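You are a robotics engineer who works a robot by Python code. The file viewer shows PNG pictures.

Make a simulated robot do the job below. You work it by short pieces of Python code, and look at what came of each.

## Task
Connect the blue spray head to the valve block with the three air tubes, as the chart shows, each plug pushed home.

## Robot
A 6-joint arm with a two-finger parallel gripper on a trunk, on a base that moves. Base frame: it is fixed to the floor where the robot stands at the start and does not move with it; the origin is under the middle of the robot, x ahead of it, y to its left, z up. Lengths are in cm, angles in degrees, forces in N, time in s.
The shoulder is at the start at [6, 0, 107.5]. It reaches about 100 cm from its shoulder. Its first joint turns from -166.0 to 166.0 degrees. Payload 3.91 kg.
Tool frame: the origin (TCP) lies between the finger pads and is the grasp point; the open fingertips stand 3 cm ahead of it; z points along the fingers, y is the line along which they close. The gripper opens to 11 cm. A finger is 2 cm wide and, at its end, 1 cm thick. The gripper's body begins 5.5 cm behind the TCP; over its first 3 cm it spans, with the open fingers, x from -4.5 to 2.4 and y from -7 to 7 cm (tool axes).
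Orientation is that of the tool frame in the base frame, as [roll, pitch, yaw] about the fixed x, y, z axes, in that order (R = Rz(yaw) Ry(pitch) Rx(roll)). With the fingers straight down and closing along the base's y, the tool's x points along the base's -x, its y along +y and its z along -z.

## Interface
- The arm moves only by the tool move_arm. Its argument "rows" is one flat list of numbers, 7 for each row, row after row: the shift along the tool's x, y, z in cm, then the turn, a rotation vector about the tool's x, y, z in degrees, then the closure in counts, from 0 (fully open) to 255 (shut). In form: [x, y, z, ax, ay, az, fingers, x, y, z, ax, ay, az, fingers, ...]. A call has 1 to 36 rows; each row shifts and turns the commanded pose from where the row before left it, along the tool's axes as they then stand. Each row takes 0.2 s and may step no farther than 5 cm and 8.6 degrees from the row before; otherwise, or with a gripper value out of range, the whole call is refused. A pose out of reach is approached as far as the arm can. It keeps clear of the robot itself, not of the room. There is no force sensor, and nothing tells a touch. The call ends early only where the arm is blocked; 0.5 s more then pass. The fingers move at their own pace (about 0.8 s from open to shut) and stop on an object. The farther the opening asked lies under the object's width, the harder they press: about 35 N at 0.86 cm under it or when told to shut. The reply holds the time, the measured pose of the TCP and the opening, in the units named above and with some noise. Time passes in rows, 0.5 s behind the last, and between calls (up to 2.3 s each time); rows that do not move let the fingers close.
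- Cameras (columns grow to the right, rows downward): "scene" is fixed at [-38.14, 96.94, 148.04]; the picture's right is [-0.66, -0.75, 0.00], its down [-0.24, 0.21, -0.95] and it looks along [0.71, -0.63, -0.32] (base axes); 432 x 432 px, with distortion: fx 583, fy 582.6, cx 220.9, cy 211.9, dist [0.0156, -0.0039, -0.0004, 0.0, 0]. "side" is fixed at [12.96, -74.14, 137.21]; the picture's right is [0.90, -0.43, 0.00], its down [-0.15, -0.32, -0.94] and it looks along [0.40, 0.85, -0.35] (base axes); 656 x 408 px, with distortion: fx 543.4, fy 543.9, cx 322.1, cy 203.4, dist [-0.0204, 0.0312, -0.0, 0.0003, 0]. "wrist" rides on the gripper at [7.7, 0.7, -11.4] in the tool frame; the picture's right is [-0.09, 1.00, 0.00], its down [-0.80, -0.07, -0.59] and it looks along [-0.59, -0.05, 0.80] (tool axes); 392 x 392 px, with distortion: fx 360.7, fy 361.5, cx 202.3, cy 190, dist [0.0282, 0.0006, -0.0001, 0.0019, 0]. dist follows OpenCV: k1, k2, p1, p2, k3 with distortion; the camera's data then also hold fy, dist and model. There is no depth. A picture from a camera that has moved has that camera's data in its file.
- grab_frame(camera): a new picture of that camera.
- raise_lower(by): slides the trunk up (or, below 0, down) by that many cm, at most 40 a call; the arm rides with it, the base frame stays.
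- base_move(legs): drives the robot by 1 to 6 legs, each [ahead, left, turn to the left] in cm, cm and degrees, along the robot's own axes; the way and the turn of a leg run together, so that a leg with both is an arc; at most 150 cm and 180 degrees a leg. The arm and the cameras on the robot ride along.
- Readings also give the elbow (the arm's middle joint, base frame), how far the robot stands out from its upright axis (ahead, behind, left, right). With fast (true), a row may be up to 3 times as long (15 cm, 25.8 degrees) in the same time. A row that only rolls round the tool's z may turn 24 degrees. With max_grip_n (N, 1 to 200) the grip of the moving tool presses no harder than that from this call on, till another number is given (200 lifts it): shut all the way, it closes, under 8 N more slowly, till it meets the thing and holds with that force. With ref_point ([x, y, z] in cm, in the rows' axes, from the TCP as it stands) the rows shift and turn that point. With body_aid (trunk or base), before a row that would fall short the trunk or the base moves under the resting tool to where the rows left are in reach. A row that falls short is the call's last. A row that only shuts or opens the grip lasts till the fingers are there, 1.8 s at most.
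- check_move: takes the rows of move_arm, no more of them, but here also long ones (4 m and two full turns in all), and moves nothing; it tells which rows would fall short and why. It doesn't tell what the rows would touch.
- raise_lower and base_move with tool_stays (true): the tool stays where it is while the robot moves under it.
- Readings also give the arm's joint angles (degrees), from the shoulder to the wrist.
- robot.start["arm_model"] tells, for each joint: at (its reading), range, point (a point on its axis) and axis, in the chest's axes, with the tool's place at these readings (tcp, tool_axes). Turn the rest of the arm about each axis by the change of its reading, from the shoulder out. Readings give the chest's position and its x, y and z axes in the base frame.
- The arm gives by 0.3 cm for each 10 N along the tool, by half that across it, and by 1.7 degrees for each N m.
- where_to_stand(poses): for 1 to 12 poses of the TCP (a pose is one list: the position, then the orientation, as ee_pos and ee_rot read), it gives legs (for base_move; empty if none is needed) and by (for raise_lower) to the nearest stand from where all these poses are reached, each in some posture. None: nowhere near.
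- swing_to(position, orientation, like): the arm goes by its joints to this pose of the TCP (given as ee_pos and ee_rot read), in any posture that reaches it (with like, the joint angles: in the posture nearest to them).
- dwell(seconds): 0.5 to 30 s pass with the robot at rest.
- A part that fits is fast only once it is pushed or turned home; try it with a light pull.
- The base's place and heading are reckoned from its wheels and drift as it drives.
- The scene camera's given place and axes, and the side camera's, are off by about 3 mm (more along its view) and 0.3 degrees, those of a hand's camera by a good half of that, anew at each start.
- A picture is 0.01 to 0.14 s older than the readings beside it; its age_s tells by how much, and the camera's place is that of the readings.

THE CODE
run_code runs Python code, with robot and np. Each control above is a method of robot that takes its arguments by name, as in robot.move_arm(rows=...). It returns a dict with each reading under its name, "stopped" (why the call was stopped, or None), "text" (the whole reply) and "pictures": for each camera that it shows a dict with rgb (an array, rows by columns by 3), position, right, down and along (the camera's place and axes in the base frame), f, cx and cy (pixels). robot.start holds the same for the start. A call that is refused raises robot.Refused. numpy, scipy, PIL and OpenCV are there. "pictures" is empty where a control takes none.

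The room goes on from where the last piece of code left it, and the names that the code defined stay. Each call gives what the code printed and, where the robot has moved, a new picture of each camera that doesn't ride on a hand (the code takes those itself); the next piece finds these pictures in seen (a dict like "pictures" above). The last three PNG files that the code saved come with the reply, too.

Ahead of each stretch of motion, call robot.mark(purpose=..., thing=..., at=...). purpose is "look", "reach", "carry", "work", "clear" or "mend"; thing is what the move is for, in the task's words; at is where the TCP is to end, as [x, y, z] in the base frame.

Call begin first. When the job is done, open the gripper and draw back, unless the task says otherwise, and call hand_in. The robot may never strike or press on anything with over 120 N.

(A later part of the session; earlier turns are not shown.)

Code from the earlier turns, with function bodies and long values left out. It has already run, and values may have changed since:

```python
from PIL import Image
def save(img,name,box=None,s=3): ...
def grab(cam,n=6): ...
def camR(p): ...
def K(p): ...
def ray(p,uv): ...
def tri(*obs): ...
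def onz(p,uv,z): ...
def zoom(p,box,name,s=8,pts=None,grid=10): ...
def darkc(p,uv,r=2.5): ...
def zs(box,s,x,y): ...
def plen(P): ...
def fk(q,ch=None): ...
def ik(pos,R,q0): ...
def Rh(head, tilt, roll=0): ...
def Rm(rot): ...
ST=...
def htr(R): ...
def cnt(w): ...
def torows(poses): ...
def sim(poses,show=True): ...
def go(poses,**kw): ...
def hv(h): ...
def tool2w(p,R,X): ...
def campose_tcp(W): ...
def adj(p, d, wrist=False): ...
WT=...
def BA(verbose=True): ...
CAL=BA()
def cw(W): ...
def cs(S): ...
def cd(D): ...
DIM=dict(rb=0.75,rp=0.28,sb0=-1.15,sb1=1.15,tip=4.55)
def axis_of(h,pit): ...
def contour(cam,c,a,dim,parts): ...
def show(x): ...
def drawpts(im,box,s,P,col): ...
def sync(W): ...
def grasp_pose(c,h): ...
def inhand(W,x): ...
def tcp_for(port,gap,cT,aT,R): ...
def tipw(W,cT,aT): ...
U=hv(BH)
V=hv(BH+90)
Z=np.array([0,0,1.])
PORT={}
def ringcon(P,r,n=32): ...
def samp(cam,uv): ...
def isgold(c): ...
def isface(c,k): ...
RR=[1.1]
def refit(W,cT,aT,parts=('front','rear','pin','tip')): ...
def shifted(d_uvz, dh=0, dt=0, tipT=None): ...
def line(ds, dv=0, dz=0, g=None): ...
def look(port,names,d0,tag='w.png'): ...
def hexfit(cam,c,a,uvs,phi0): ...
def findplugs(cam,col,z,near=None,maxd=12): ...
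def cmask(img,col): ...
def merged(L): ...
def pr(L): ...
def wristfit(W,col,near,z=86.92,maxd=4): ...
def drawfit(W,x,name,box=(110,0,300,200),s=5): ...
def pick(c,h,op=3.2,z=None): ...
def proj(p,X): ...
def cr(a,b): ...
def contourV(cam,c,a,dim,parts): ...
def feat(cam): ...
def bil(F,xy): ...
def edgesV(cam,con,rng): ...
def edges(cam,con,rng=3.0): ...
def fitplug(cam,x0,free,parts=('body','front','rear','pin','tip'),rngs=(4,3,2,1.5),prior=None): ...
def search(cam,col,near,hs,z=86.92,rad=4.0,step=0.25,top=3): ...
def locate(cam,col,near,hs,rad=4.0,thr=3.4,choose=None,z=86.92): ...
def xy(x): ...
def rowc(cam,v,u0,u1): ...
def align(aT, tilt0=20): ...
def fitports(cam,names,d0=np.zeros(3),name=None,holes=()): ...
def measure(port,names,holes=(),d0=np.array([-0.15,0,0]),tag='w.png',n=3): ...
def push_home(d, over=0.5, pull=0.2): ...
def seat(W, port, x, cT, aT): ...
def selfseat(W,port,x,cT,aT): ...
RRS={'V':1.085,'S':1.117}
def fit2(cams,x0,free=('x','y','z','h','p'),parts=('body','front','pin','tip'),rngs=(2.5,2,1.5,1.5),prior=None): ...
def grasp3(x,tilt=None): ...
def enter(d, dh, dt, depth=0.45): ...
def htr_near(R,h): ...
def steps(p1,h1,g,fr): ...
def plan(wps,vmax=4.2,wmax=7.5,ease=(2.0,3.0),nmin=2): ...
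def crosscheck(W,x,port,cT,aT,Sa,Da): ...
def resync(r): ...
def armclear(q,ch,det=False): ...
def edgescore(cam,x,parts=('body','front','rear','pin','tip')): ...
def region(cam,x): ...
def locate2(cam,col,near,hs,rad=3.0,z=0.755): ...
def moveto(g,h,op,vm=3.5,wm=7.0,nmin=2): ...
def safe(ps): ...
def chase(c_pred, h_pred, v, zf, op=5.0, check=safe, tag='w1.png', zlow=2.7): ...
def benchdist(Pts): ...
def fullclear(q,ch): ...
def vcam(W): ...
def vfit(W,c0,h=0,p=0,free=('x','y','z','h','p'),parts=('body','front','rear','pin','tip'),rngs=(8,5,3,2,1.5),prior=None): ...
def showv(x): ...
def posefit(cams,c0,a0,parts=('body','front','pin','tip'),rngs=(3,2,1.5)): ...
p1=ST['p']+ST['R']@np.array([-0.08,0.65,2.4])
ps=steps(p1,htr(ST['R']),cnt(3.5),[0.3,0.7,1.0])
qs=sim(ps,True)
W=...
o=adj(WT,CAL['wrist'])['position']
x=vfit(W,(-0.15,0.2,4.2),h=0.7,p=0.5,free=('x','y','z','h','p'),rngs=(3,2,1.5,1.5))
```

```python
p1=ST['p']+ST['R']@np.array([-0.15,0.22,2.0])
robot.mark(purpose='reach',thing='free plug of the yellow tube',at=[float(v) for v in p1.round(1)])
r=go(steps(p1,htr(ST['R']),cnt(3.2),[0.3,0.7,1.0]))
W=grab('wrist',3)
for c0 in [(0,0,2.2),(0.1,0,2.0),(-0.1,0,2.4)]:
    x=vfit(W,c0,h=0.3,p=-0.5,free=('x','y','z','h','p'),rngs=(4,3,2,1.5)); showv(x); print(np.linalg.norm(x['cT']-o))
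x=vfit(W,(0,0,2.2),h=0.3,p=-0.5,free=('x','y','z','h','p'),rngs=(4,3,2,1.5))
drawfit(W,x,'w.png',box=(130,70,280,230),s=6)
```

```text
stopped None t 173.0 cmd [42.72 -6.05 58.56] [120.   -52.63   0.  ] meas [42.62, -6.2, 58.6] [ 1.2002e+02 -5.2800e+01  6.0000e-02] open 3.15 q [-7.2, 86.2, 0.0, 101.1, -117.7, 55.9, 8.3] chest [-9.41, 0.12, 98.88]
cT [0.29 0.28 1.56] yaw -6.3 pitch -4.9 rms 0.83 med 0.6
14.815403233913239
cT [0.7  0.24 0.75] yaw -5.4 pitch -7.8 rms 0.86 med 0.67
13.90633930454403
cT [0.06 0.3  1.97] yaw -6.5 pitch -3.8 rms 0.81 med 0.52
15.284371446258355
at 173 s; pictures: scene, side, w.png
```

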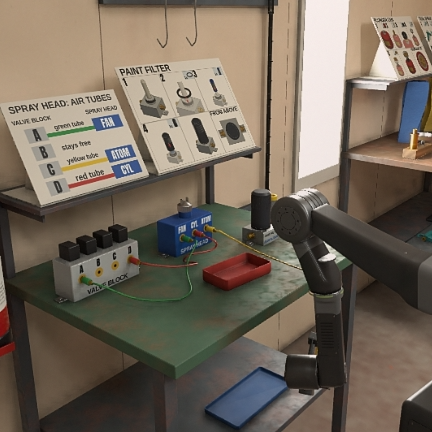

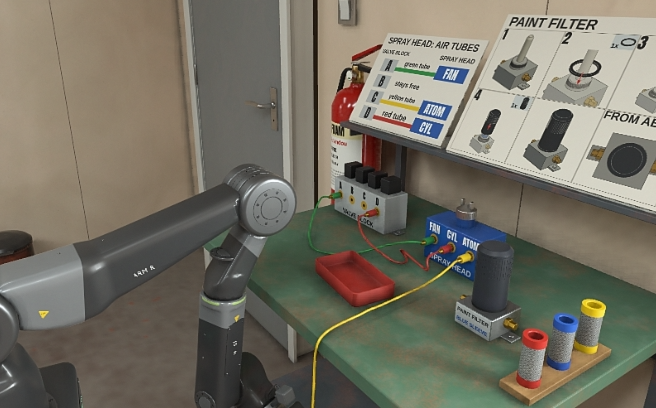

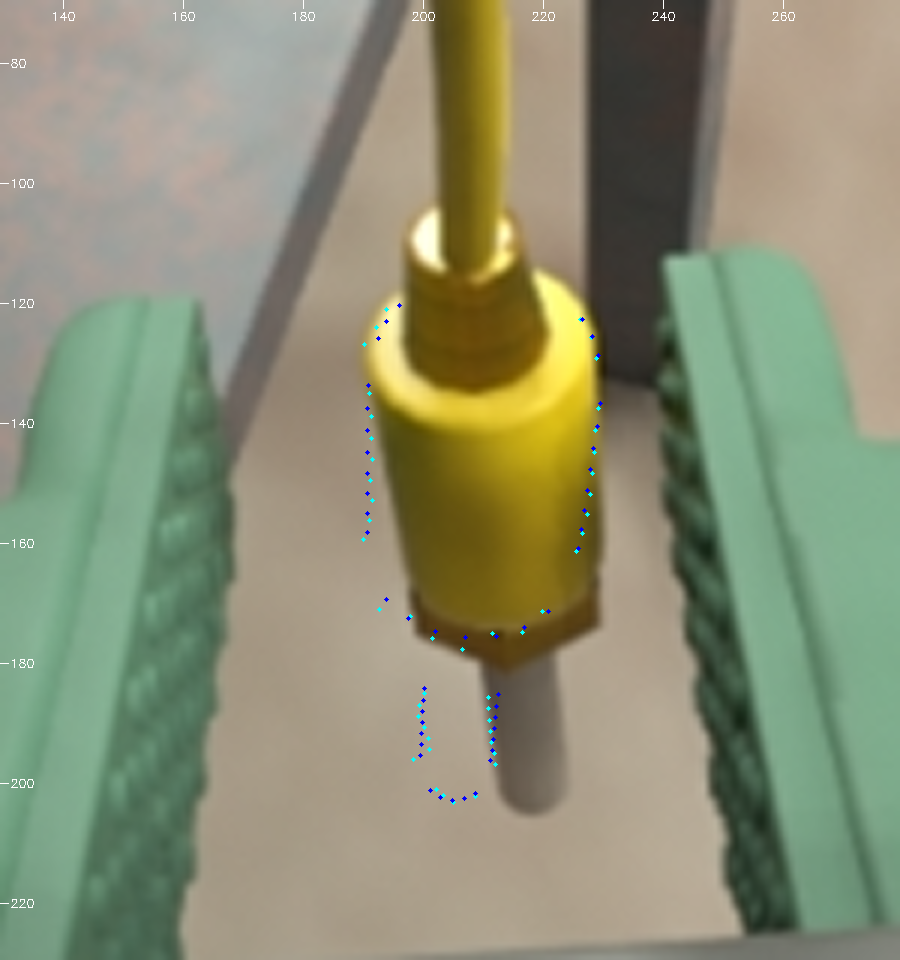

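```python
for c0 in [(0,0.36,2.2),(0.1,0.36,2.0),(-0.1,0.36,2.4)]:
    x=vfit(W,c0,h=0.3,p=-0.5,free=('x','y','z','h','p'),rngs=(3,2,1.5)); showv(x); print(np.linalg.norm(x['cT']-o))
x=vfit(W,(0,0.36,2.2),h=0.3,p=-0.5,free=('x','y','z','h','p'),rngs=(3,2,1.5))
drawfit(W,x,'w.png',box=(130,70,280,230),s=6)
```

```text
cT [0.12 0.38 2.09] yaw 0.8 pitch 0.5 rms 0.43 med 0.12
15.36489272991259
cT [0.12 0.38 2.09] yaw 0.9 pitch 0.5 rms 0.43 med 0.13
15.36321430294962
cT [0.12 0.38 2.09] yaw 0.8 pitch 0.5 rms 0.43 med 0.12
15.363577134834276
at 173 s; pictures: w.png
```

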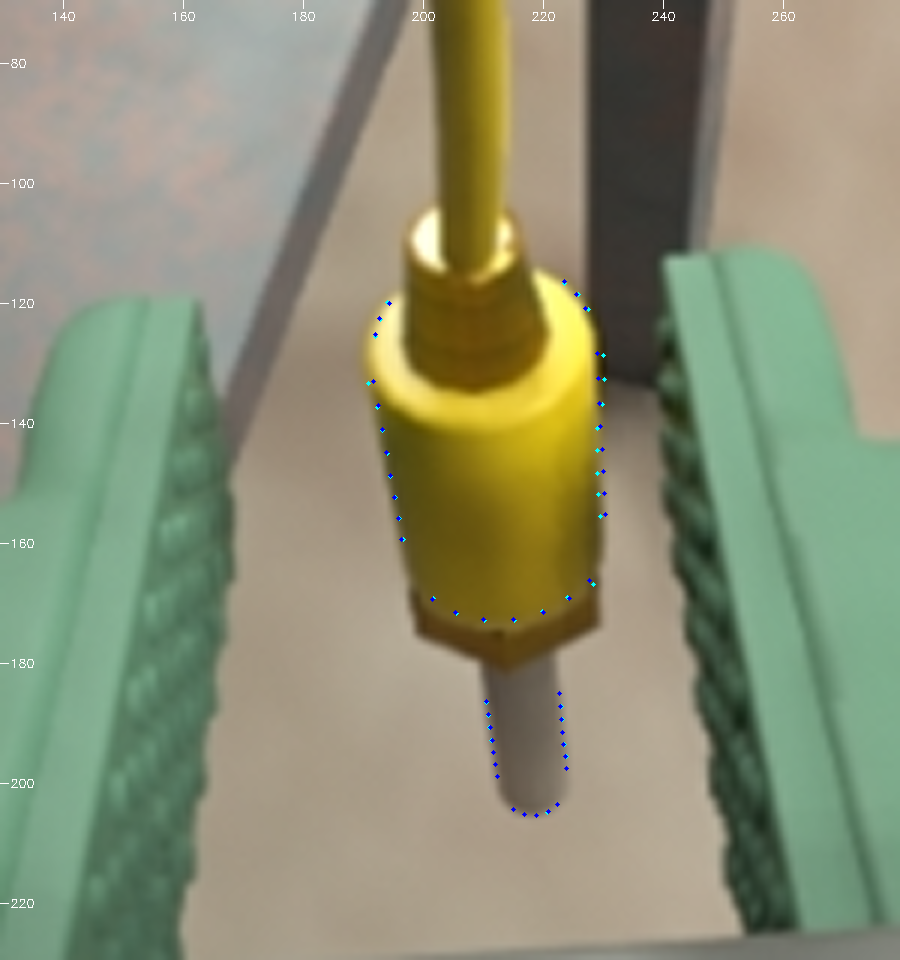

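```python
r=go([(ST['p'],ST['R'],255)])
W=grab('wrist',4)
for c0 in [(0.1,0.0,2.1),(0.0,0,2.3),(0.2,0,1.9)]:
    x=vfit(W,c0,h=0,p=0.5,free=('x','y','z','h','p'),parts=('front','rear','pin','tip'),rngs=(3,2,1.5)); showv(x); print(np.linalg.norm(x['cT']-o))
x=vfit(W,(0.1,0,2.1),h=0,p=0.5,free=('x','y','z','h','p'),parts=('front','rear','pin','tip'),rngs=(3,2,1.5))
drawfit(W,x,'w.png',box=(130,70,280,230),s=6)
```

```text
stopped None t 173.7 cmd [42.72 -6.05 58.56] [120.   -52.63   0.  ] meas [42.68, -6.17, 58.44] [ 1.2004e+02 -5.2700e+01  1.2000e-01] open 1.43 q [-7.1, 86.2, 0.0, 101.2, -117.8, 55.9, 8.2] chest [-9.41, 0.12, 98.88]
cT [0.28 0.01 1.84] yaw -0.0 pitch 0.3 rms 0.29 med 0.06
15.074759482467504
cT [0.27 0.01 1.84] yaw -0.1 pitch 0.3 rms 0.28 med 0.07
15.083881334111263
cT [0.29 0.01 1.82] yaw -0.0 pitch 0.2 rms 0.27 med 0.06
15.05711648378149
at 174 s; pictures: scene, side, w.png
```

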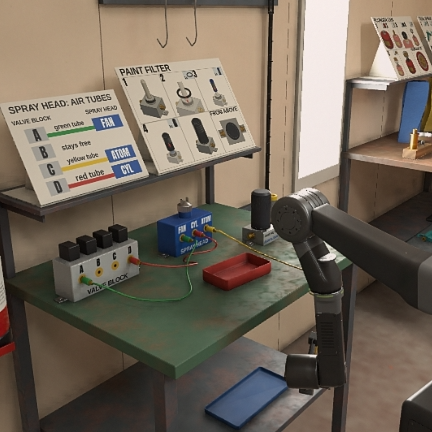

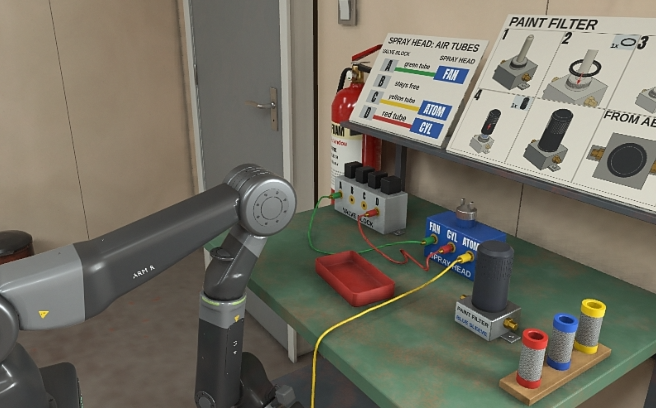

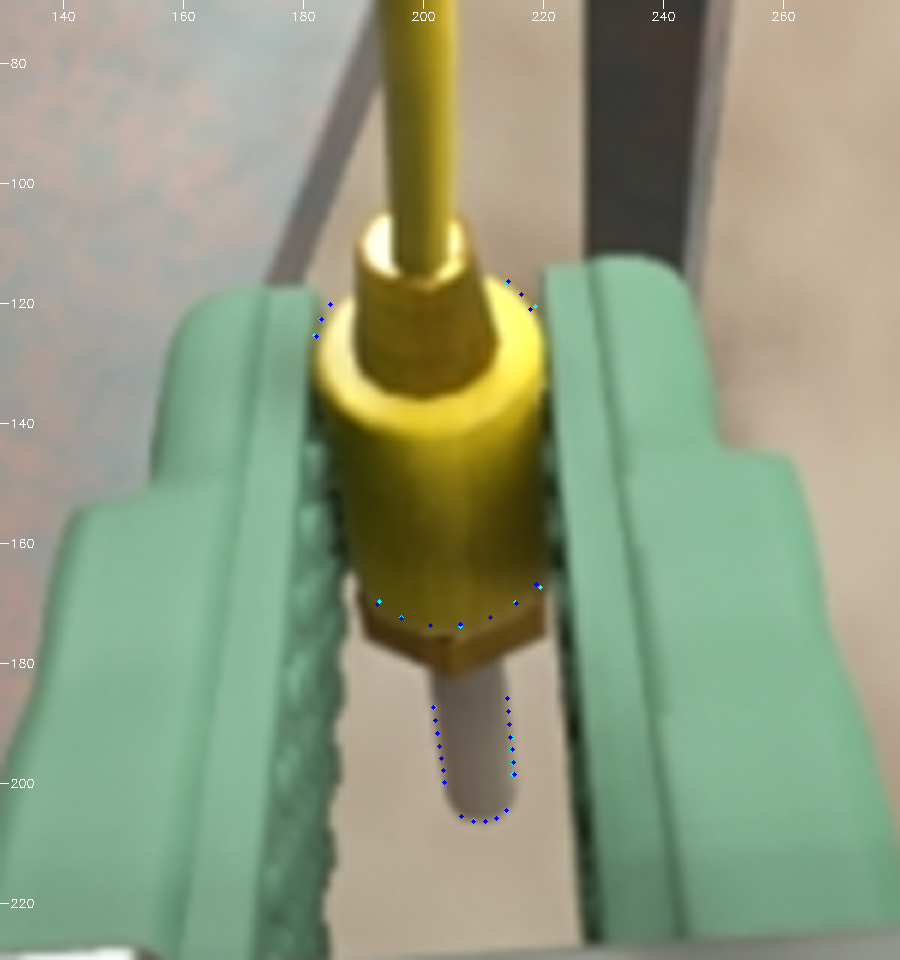

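```python
Wg=W
cT=np.array([0.14,0.01,2.05]); aT=x['aT'].copy(); print(aT, align(aT))
wps=[((36.5,0.5,64.5),(117,-61,0),255),((31.5,4,81),(96,-46,0),255),((33,6,99),(66,-17,0),255),((37,14,116),(42,8,0),255)]
ps=plan(wps,vmax=4.0,wmax=7.0,ease=(2.5,2.5))
print(len(ps))
qs=sim(ps,False)
A0=np.array([70.5,-2.6,91])
for (p,R,g),q in zip(ps,qs):
    print(p.round(1),htr(R).round(0),q.round(0),fullclear(q,ST['ch']),'chord',round(np.linalg.norm(p+R@(cT-aT*2.3)-A0),1))
print(robot.check_move(rows=torows(ps))['text'][:600])
```

```text
[-9.41209676e-01 -6.17517277e-04  3.37822385e-01] (np.float64(8.735381133668778), np.float64(19.744262215676997), 0)
21
[42.2 -5.5 58.9] [120. -54.   0.] [  -9.   86.    0.  102. -116.   57.    9.] (4.9, 7.0) chord 41.5
[40.8 -3.9 59.8] [120. -56.   0.] [ -13.   86.    0.  104. -113.   60.   11.] (5.8, 7.3) chord 41.5
[38.5 -1.4 61.8] [119. -60.   0.] [ -20.   85.    0.  107. -105.   62.   13.] (7.3, 8.0) chord 41.6
[36.5  0.5 64.5] [117. -61.   0.] [-26.  82.   0. 110. -98.  62.  14.] (8.6, 8.1) chord 41.5
[34.8  1.7 67.9] [114. -60.  -0.] [-30.  76.   0. 114. -90.  59.  12.] (9.0, 7.7) chord 41.1
[33.4  2.5 71.5] [109. -57.  -0.] [-32.  69.   0. 117. -81.  55.   7.] (7.9, 5.5) chord 40.7
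[32.3  3.2 75.2] [104. -53.   0.] [-34.  62.   0. 118. -70.  53.  -0.] (7.4, 4.9) chord 40.5
[31.6  3.7 78.9] [ 99. -48.   0.] [-35.  54.   0. 118. -58.  52.  -9.] (7.2, 5.0) chord 40.3
[31.5  4.2 82.5] [ 94. -44.   0.] [-35.  47.   0. 116. -47.  54. -18.] (7.7, 4.6) chord 39.8
[31.6  4.6 85.7] [ 89. -40.   0.] [-34.  41.   0. 113. -38.  57. -25.] (9.4, 4.5) chord 39.5
[31.8  4.8 88.6] [ 84. -35.   0.] [-32.  36.   0. 111. -31.  60. -29.] (11.6, 6.5) chord 39.3
[32.1  5.  91.4] [ 79. -30.  -0.] [-30.  32.   0. 108. -25.  63. -33.] (14.2, 9.0) chord 39.3
[32.4  5.3 94.2] [ 74. -25.   0.] [-28.  28.   0. 105. -19.  67. -35.] (17.0, 9.7) chord 39.3
[32.8  5.7 97. ] [ 69. -20.   0.] [-27.  24.   0. 102. -14.  70. -36.] (19.9, 11.1) chord 39.5
[ 33.2   6.2 100.2] [ 64. -15.   0.] [-25.  20.   0.  99. -10.  73. -35.] (23.2, 13.2) chord 39.9
[ 33.7   7.3 103.4] [ 59. -10.   0.] [-24.  18.   0.  95.  -6.  76. -33.] (26.5, 15.6) chord 40.5
[ 34.5   8.7 106.7] [55. -5.  0.] [-24.  15.   0.  91.  -3.  78. -30.] (29.8, 18.4) chord 41.3
[ 35.3  10.5 110.1] [50. -0. -0.] [-25.  13.   0.  87.  -0.  80. -25.] (33.1, 21.4) chord 42.3
[ 36.2  12.4 113.4] [45.  4.  0.] [-26.  12.   0.  83.   1.  81. -20.] (36.2, 24.5) chord 43.6
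[ 36.8  13.6 115.3] [43.  7.  0.] [-27.  12.   0.  80.   2.  81. -17.] (38.1, 26.4) chord 44.5
[ 37.  14. 116.] [42.  8.  0.] [-27.  11.   0.  79.   2.  82. -15.] (38.7, 27.0) chord 44.8
every row is in reach
at 174 s; pictures: scene, side
```

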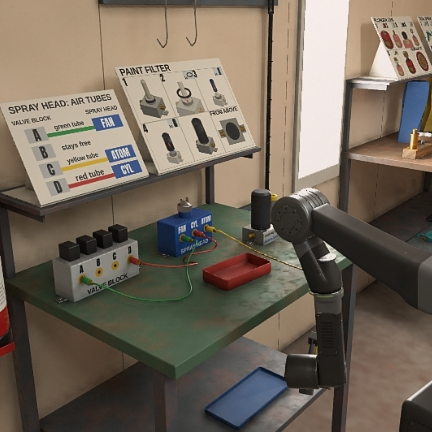

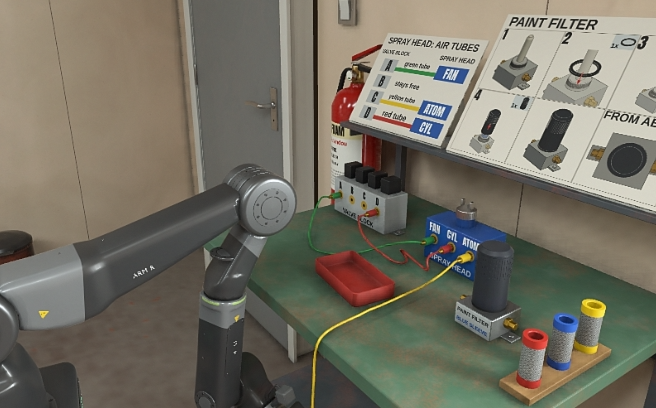

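```python
hal=align(aT); Rf=Rh(*hal)
pf=tcp_for(PORT['C']-0.45*U,1.8,cT,aT,Rf); print(pf)
robot.mark(purpose='carry',thing='yellow tube plug to port C of the valve block',at=[float(v) for v in pf.round(1)])
r=go(ps)
W=grab('wrist',2); Sa=grab('scene',2); Da=grab('side',2)
Image.fromarray(W['rgb']).resize((784,784),Image.LANCZOS).save('w.png')
Image.fromarray(Sa['rgb']).resize((864,864),Image.LANCZOS).save('s.png')
Image.fromarray(Da['rgb']).resize((1312,816),Image.LANCZOS).save('d.png')
```

```text
[66.65618899 30.02367678 92.94677526]
stopped None t 179.1 cmd [ 37.  14. 116.] [42.  8.  0.] meas [37.11, 13.99, 115.82] [41.87  8.   -0.2 ] open 1.43 q [-26.4, 11.8, 0.0, 79.2, 2.1, 81.3, -15.6] chest [-9.68, 0.18, 98.96]
at 179 s; pictures: scene, side, w.png, s.png, d.png
```

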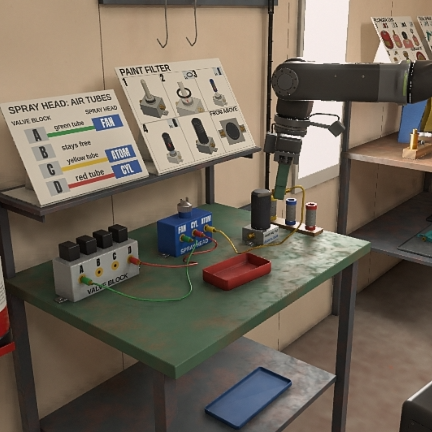

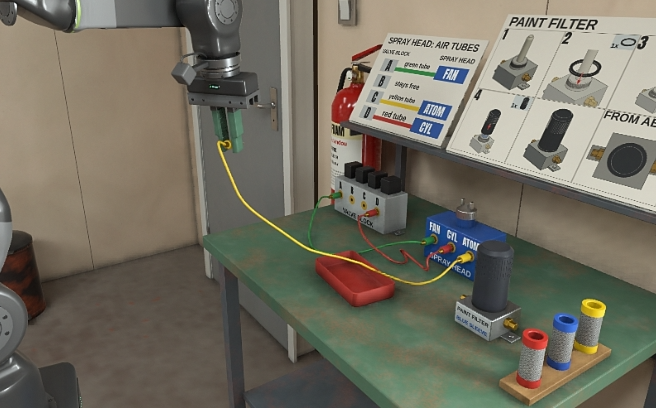

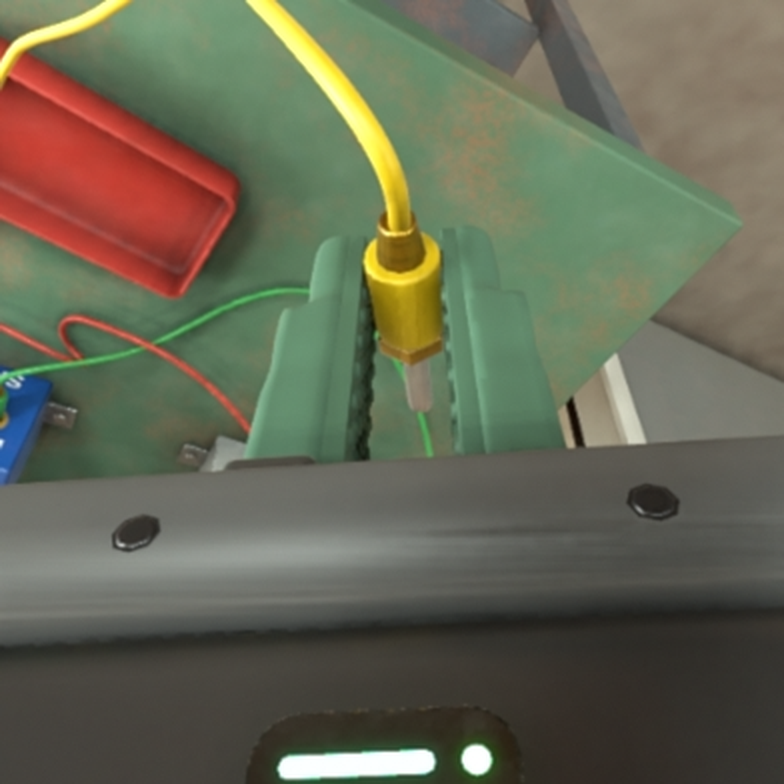

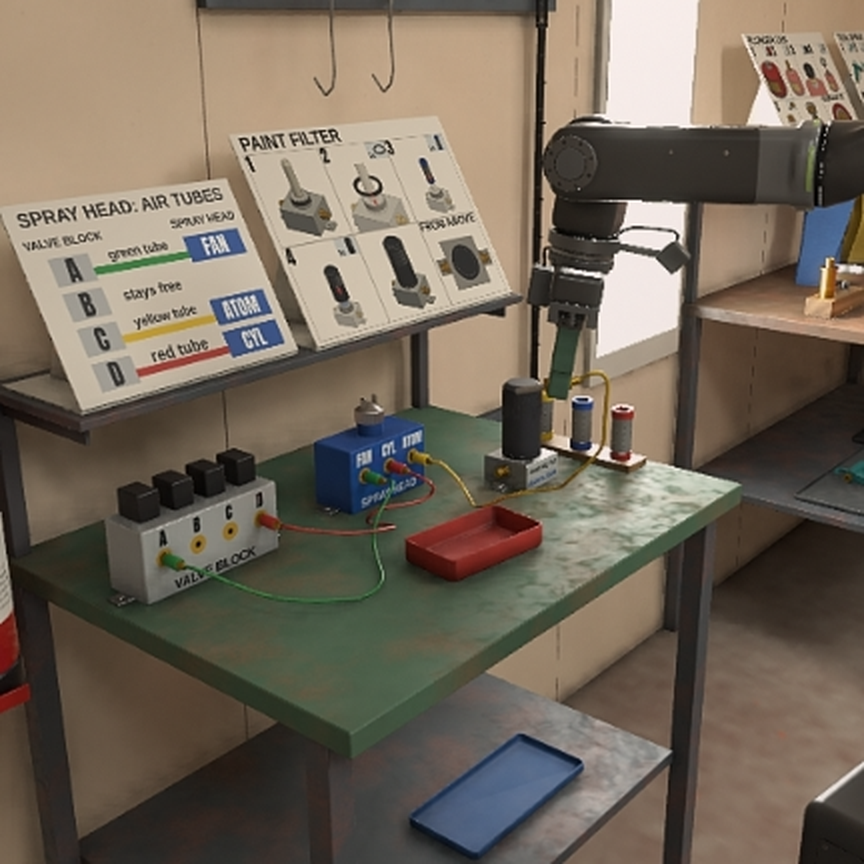

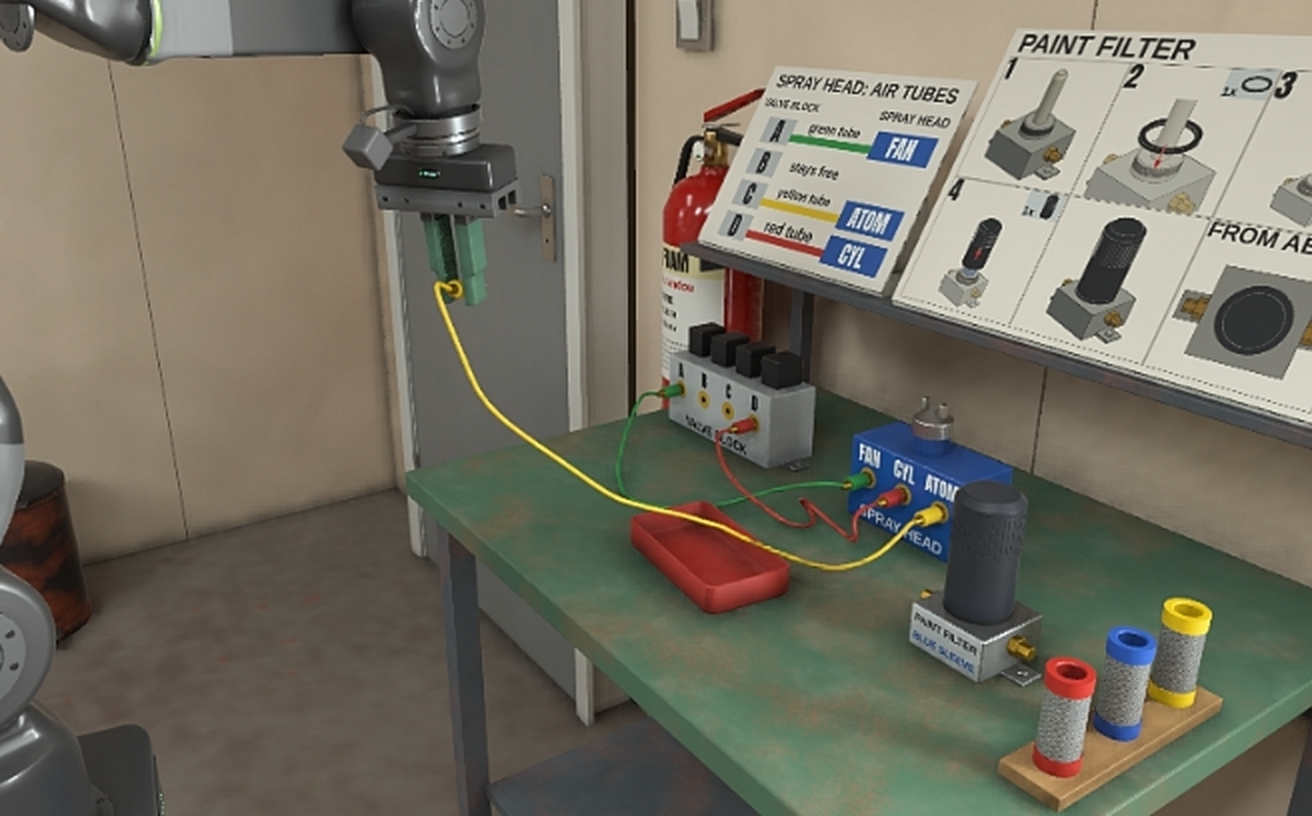

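```python
x=vfit(W,(0.2,0,1.95),h=0,p=0.3,free=('x','y','z','h','p'),parts=('front','rear','pin','tip'),rngs=(3,2,1.5)); showv(x)
Sa=grab('scene',5); Da=grab('side',5)
ph=tcp_for(PORT['C'],-3.0,cT,aT,Rf)
pts=tool2w(ph,Rf,[[-4.5,y,z] for y in (-7,-3,0,3,7) for z in (-5.5,)]+[[-2.4,y,-5.5] for y in (-7,0,7)])
print([(round((q-PORT['C'])@U,2),round(q[2],2)) for q in pts])
a=zoom(Sa,(45,215,150,305),None,s=9,pts=proj(cs(Sa),pts),grid=10); Image.fromarray(a).save('s.png')
b=zoom(Da,(325,150,415,240),None,s=9,pts=proj(cd(Da),pts),grid=10); Image.fromarray(b).save('d.png')
```

```text
cT [ 0.23 -0.02  1.91] yaw 0.5 pitch 0.0 rms 0.44 med 0.28
[(np.float64(0.07), np.float64(99.64)), (np.float64(0.07), np.float64(99.64)), (np.float64(0.07), np.float64(99.64)), (np.float64(0.06), np.float64(99.64)), (np.float64(0.06), np.float64(99.64)), (np.float64(-1.91), np.float64(98.93)), (np.float64(-1.91), np.float64(98.93)), (np.float64(-1.91), np.float64(98.93))]
at 179 s; pictures: s.png, d.png
```

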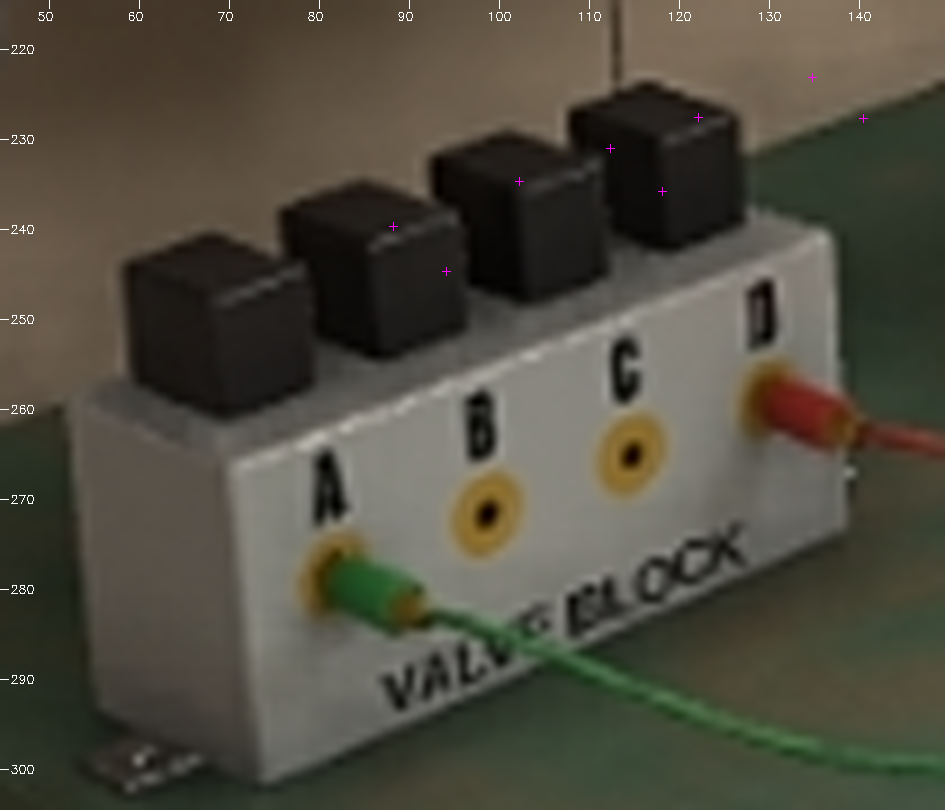

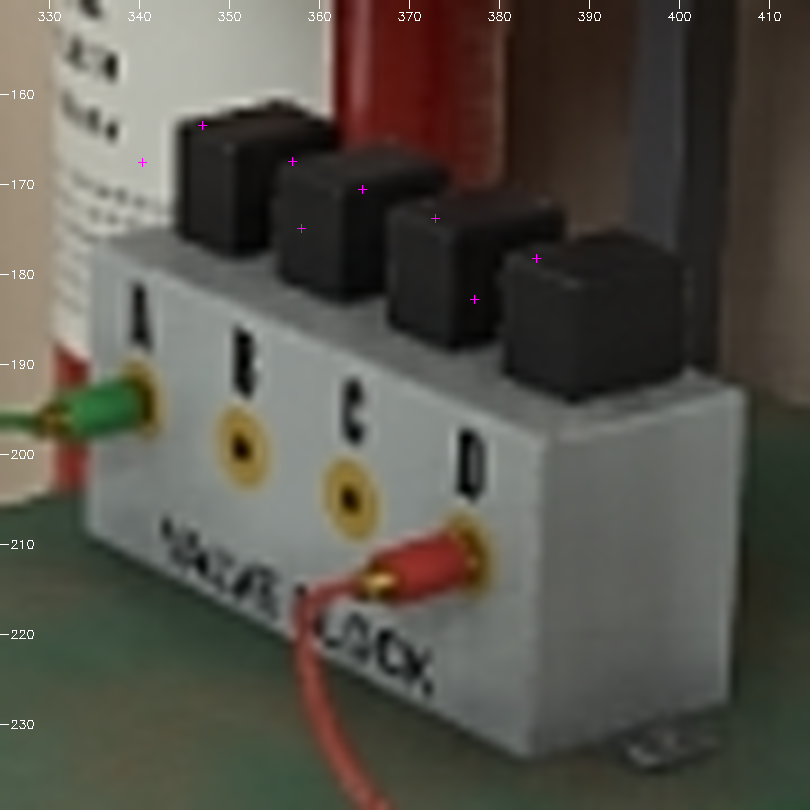

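```python
for a_,b_ in [((118.0,230.3),(380.5,178.0)),((126.8,226.6),(388.0,180.5)),((68.7,248.2),(344.3,163.3))]:
    X,e=tri((cs(Sa),a_),(cd(Da),b_)); print(round((X-PORT['C'])@U,2),round((X-PORT['C'])@V,2),X[2].round(2),e)
wps=[((49,26.0,111),(24,16,0),255),(tuple(pf-5.5*U+3.5*Z),(hal[0]+2,hal[1],0),255),(tuple(pf),hal,255)]
ps=plan(wps,vmax=3.8,wmax=7.0,ease=(2.0,3.5))
qs=sim(ps,False)
for (p,R,g),q in zip(ps,qs):
    print(p.round(1),htr(R).round(0),q.round(0),fullclear(q,ST['ch']),'chord',round(np.linalg.norm(p+R@(cT-aT*2.3)-A0),1))
print(robot.check_move(rows=torows(ps))['text'][:600])
```

```text
2.1 -3.4 98.34 [array([-0.01, -0.03]), array([-0.01,  0.03])]
2.03 -6.14 98.5 [array([0.  , 0.01]), array([ 0.  , -0.01])]
2.13 10.89 98.31 [array([-0.09, -0.25]), array([-0.08,  0.22])]
[ 37.5  14.7 115.9] [41.  8.  0.] [-27.  13.   0.  78.   2.  81. -14.] (38.5, 26.8) chord 44.6
[ 39.2  16.8 115.7] [38. 10.  0.] [-29.  15.   0.  76.   2.  79. -10.] (38.0, 26.4) chord 44.1
[ 41.4  19.5 115. ] [35. 11.  0.] [-31.  18.   0.  74.   1.  77.  -4.] (37.1, 25.6) chord 43.4
[ 43.7  22.1 114. ] [31. 13.  0.] [-32.  22.   0.  71.  -0.  74.   1.] (35.9, 24.6) chord 42.7
[ 46.2  24.3 112.7] [28. 15.  0.] [-33.  26.   0.  68.  -1.  71.   6.] (34.6, 23.3) chord 41.8
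[ 48.9  26.  111.1] [24. 16.  0.] [-33.  30.   0.  65.  -3.  69.  10.] (32.8, 21.7) chord 40.6
[ 51.5  26.9 108.8] [21. 17.  0.] [-33.  34.   0.  63.  -4.  66.  14.] (30.5, 19.5) chord 39.0
[ 53.6  27.6 106. ] [18. 18.  0.] [-33.  37.   0.  63.  -5.  63.  17.] (27.7, 16.7) chord 37.4
[ 55.7  28.1 103.1] [15. 19.  0.] [-33.  41.   0.  62.  -6.  59.  20.] (24.7, 13.8) chord 35.9
[ 57.7  28.5 100.2] [13. 19.  0.] [-32.  45.   0.  60.  -7.  57.  22.] (21.8, 10.9) chord 34.7
[60.  29.  97.6] [11. 20.  0.] [-32.  49.   0.  57.  -8.  56.  24.] (19.1, 8.2) chord 33.8
[62.7 29.5 95.3] [10. 20.  0.] [-31.  54.   0.  51.  -8.  56.  24.] (16.8, 5.9) chord 33.2
[64.9 29.8 93.9] [ 9. 20.  0.] [-30.  58.   0.  46.  -8.  57.  24.] (15.4, 4.6) chord 33.0
[66.2 30.  93.2] [ 9. 20.  0.] [-30.  60.   0.  43.  -8.  59.  24.] (14.7, 3.8) chord 32.9
[66.7 30.  92.9] [ 9. 20.  0.] [-30.  61.   0.  42.  -8.  59.  24.] (14.5, 3.6) chord 32.8
every row is in reach
at 179 s; pictures: scene, side
```

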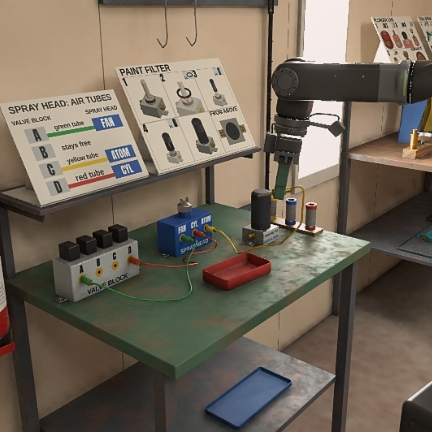

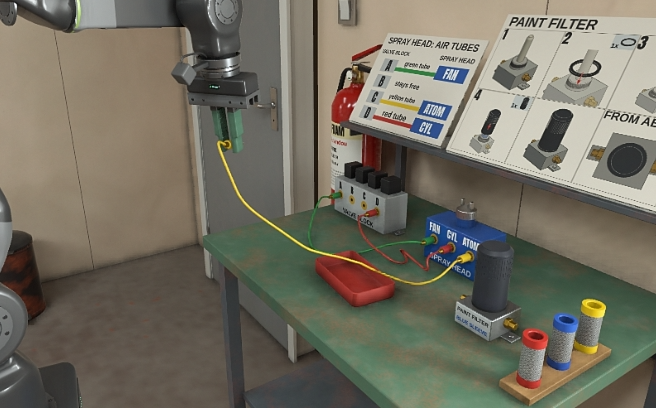

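```python
r=go(ps)
RR[0]=RRS['V']
W,xp,d=measure('C',['B','C','D'],holes=['C'],d0=-0.45*U)
print(xp)
x=vfit(W,(0.2,0,1.95),h=0,p=0.3,free=('x','y','z','h','p'),parts=('front','rear','pin','tip'),rngs=(3,2,1.5)); showv(x)
Sa=grab('scene',6); Da=grab('side',6)
crosscheck(W,xp,'C',cT,aT,Sa,Da)
```

```text
stopped None t 183.0 cmd [66.66 30.02 92.95] [ 8.74 19.74  0.  ] meas [66.6, 30.06, 92.83] [ 8.67 19.9  -0.09] open 1.43 q [-29.8, 60.6, 0.0, 42.8, -8.4, 58.3, 24.3] chest [-9.56, 0.25, 98.97]
ports shift u,v,z [-0.337  0.012  0.062] roll 0.08 n 37 rms 0.11
port - tip [ 1.904 -0.051  0.213] plug head,pitch [8.71 0.15]
[-0.33527255 -0.03964562  0.06218816  0.07649745  1.085     ]
cT [ 0.13 -0.04  2.09] yaw 0.8 pitch 2.4 rms 0.55 med 0.41
at 183 s; pictures: scene, side, w.png, b.png
```

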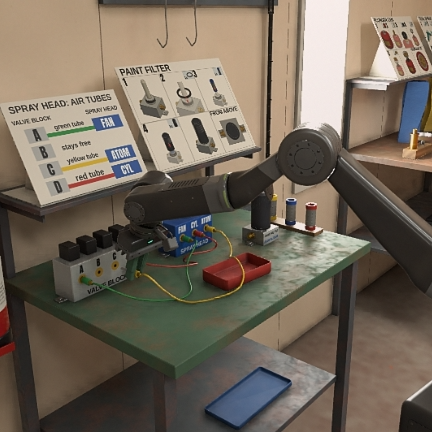

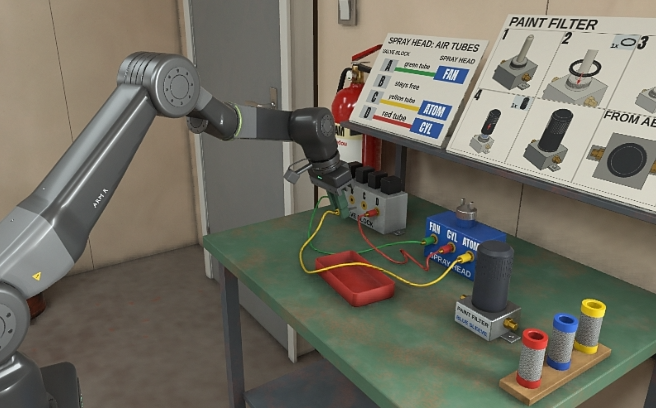

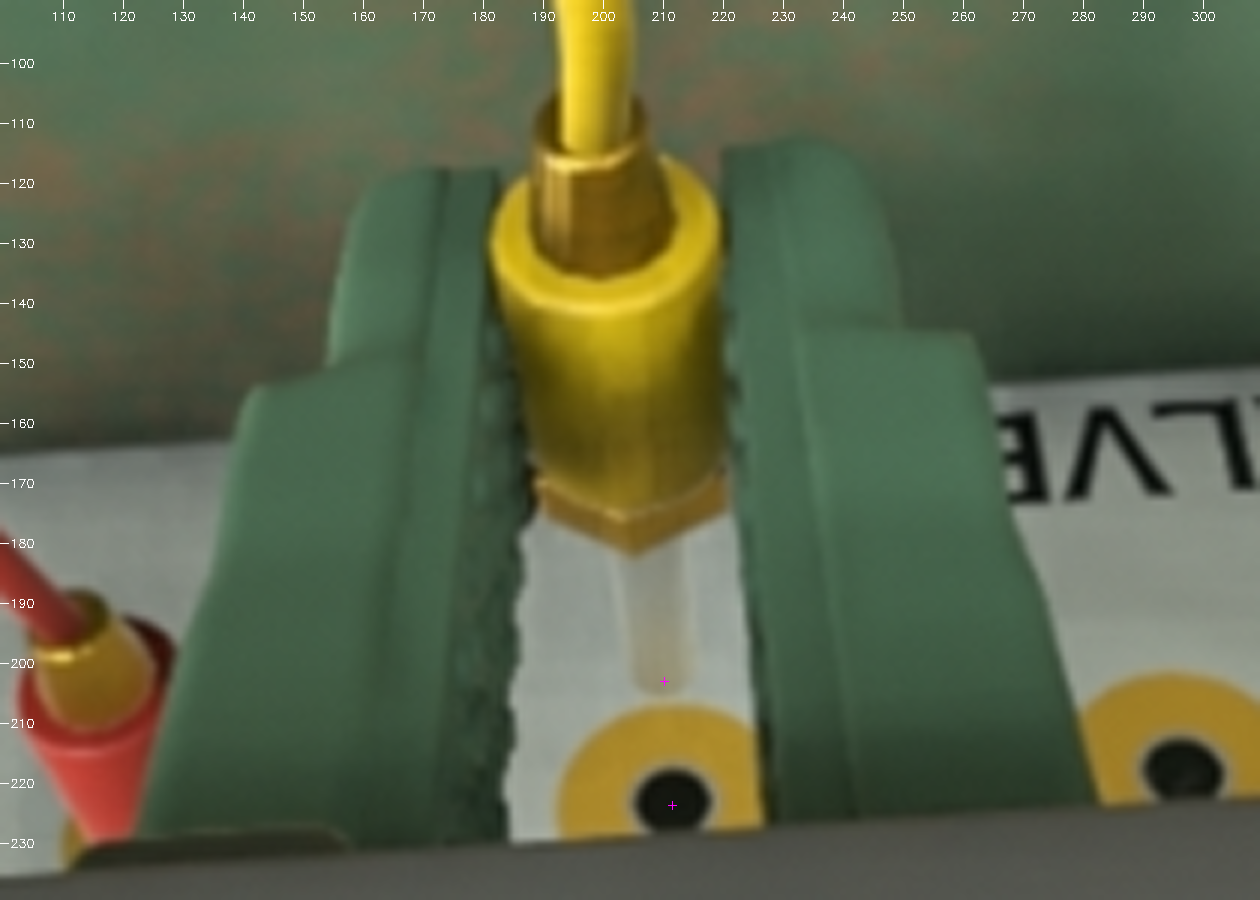

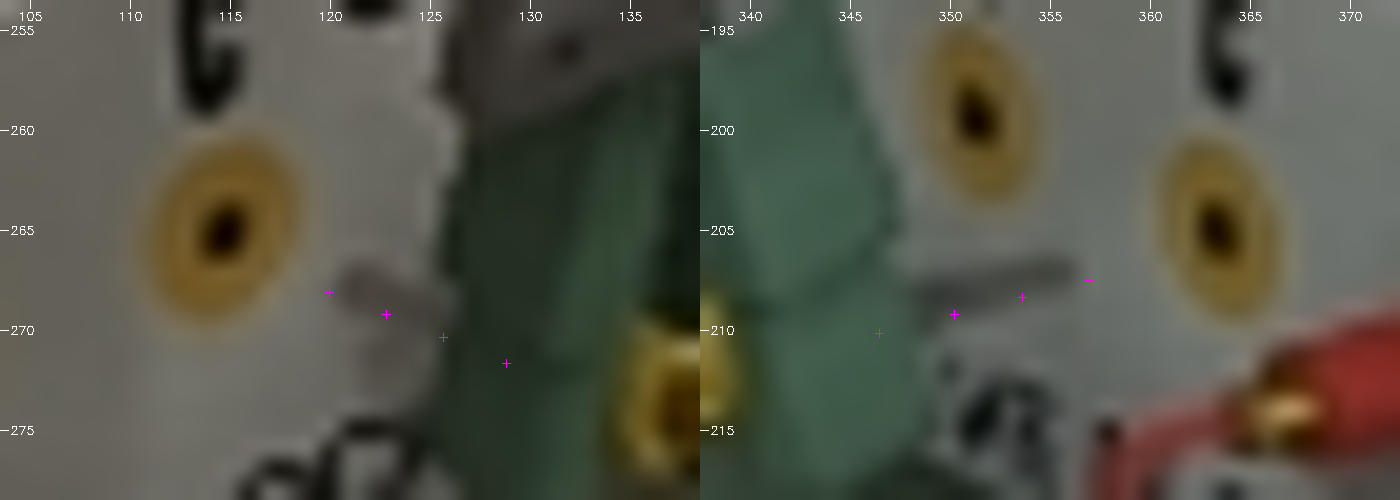

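```python
cT=np.array([0.28,-0.01,1.84])
W,xp,d=measure('C',['B','C','D'],holes=['C'],d0=-0.34*U,n=5)
Sa=grab('scene',10); Da=grab('side',10)
crosscheck(W,xp,'C',cT,aT,Sa,Da)
# the port axis itself, drawn back along the pin
P=[PORT['C']-U*s for s in (0,1,2,2.5,3,3.5,4,4.5)]
u,v=proj(cs(Sa),PORT['C'])[0].astype(int); a=zoom(Sa,(u-10,v-11,u+25,v+14),None,s=20,pts=proj(cs(Sa),P),grid=5)
u,v=proj(cd(Da),PORT['C'])[0].astype(int); b=zoom(Da,(u-25,v-11,u+10,v+14),None,s=20,pts=proj(cd(Da),P),grid=5)
im=np.hstack([a,b]).astype(np.float32); Image.fromarray(np.clip((im-30)*2.2,0,255).astype(np.uint8)).save('c.png')
```

```text
ports shift u,v,z [-0.339  0.012  0.063] roll 0.07 n 37 rms 0.11
port - tip [ 2.106 -0.032  0.065] plug head,pitch [8.71 0.15]
at 183 s; pictures: w.png, b.png, c.png
```

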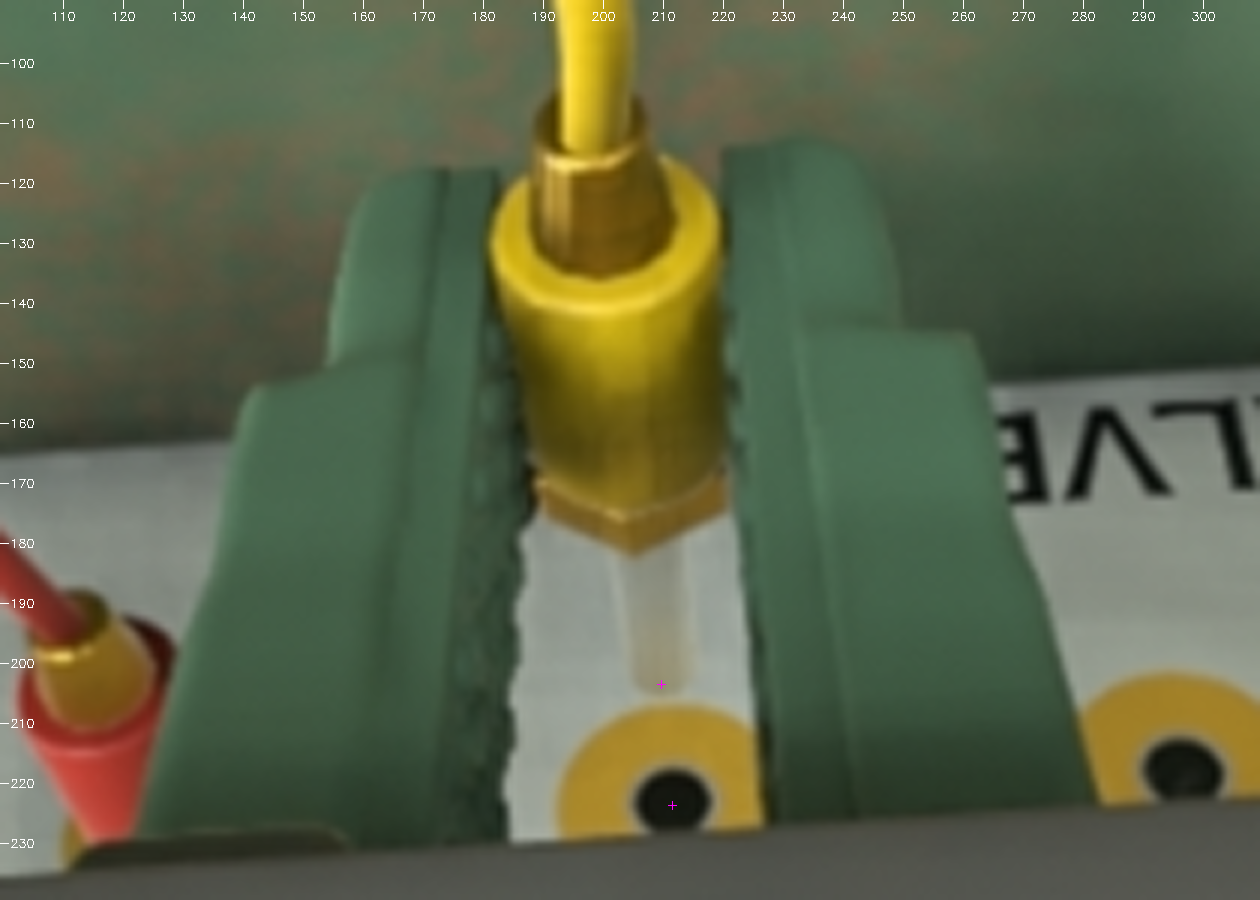

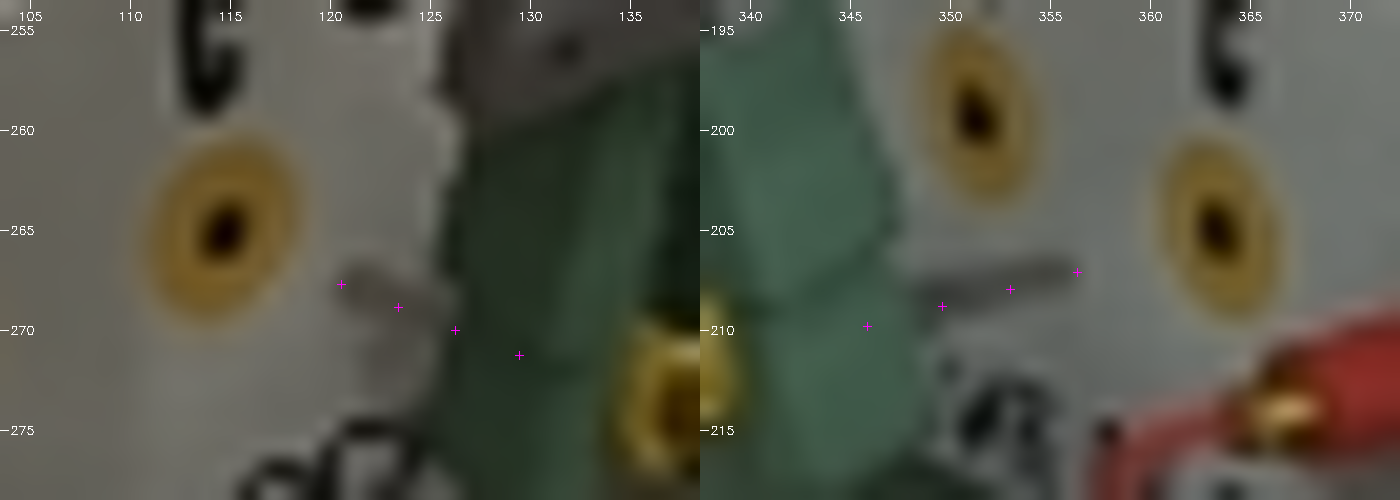

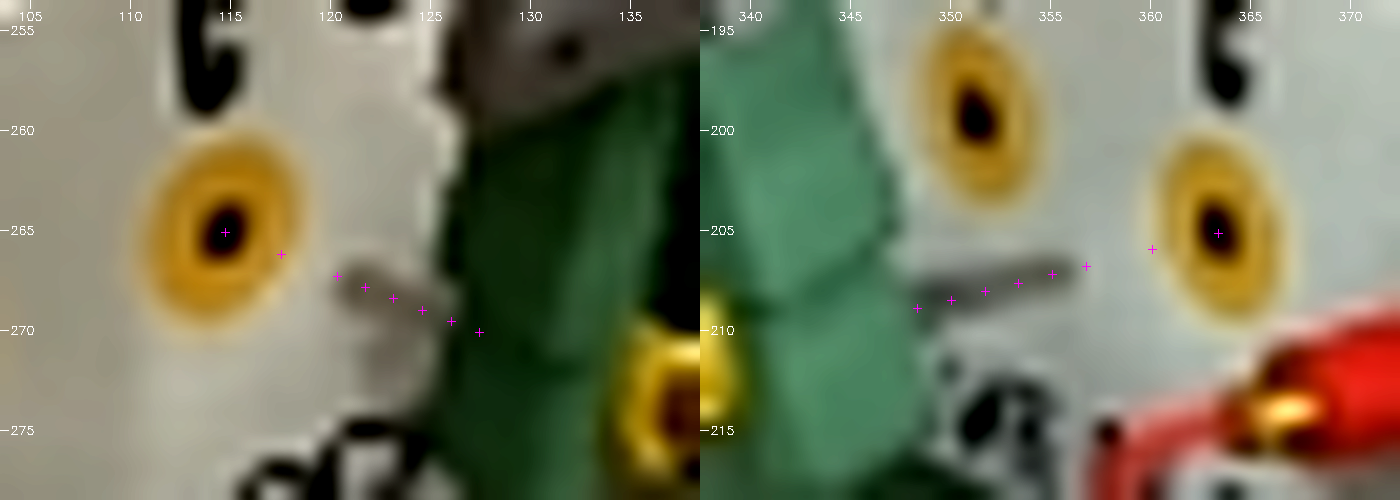

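```python
pe=ST['p']+(2.1+2.98)*U
robot.mark(purpose='work',thing='yellow tube plug into port C',at=[float(v) for v in pe.round(1)])
r=enter((2.1,-0.03,0.02),0,0)
W,xp,d=measure('C',['B','C','D'],holes=[],d0=-0.34*U,n=3)
x=vfit(W,cT,h=0,p=0.3,free=('x','y','h'),parts=('front','rear'),rngs=(2,1.5)); showv(x)
Sa=grab('scene',4); Da=grab('side',4)
crosscheck(W,xp,'C',cT,aT,Sa,Da)
```

```text
stopped None t 183.9 cmd [69.18 30.38 92.97] [ 8.74 19.74  0.  ] meas [69.21, 30.32, 92.87] [ 8.67 19.8  -0.09] open 1.43 q [-29.0, 64.5, 0.0, 34.5, -7.8, 62.5, 22.8] chest [-9.53, 0.25, 98.97]
ports shift u,v,z [-0.419 -0.114  0.076] roll 0.1 n 93 rms 0.09
port - tip [-0.48   0.013  0.017] plug head,pitch [8.65 0.07]
cT [ 0.29 -0.01  1.84] yaw 1.3 pitch 0.3 rms 0.31 med 0.28
at 184 s; pictures: scene, side, w.png, b.png
```

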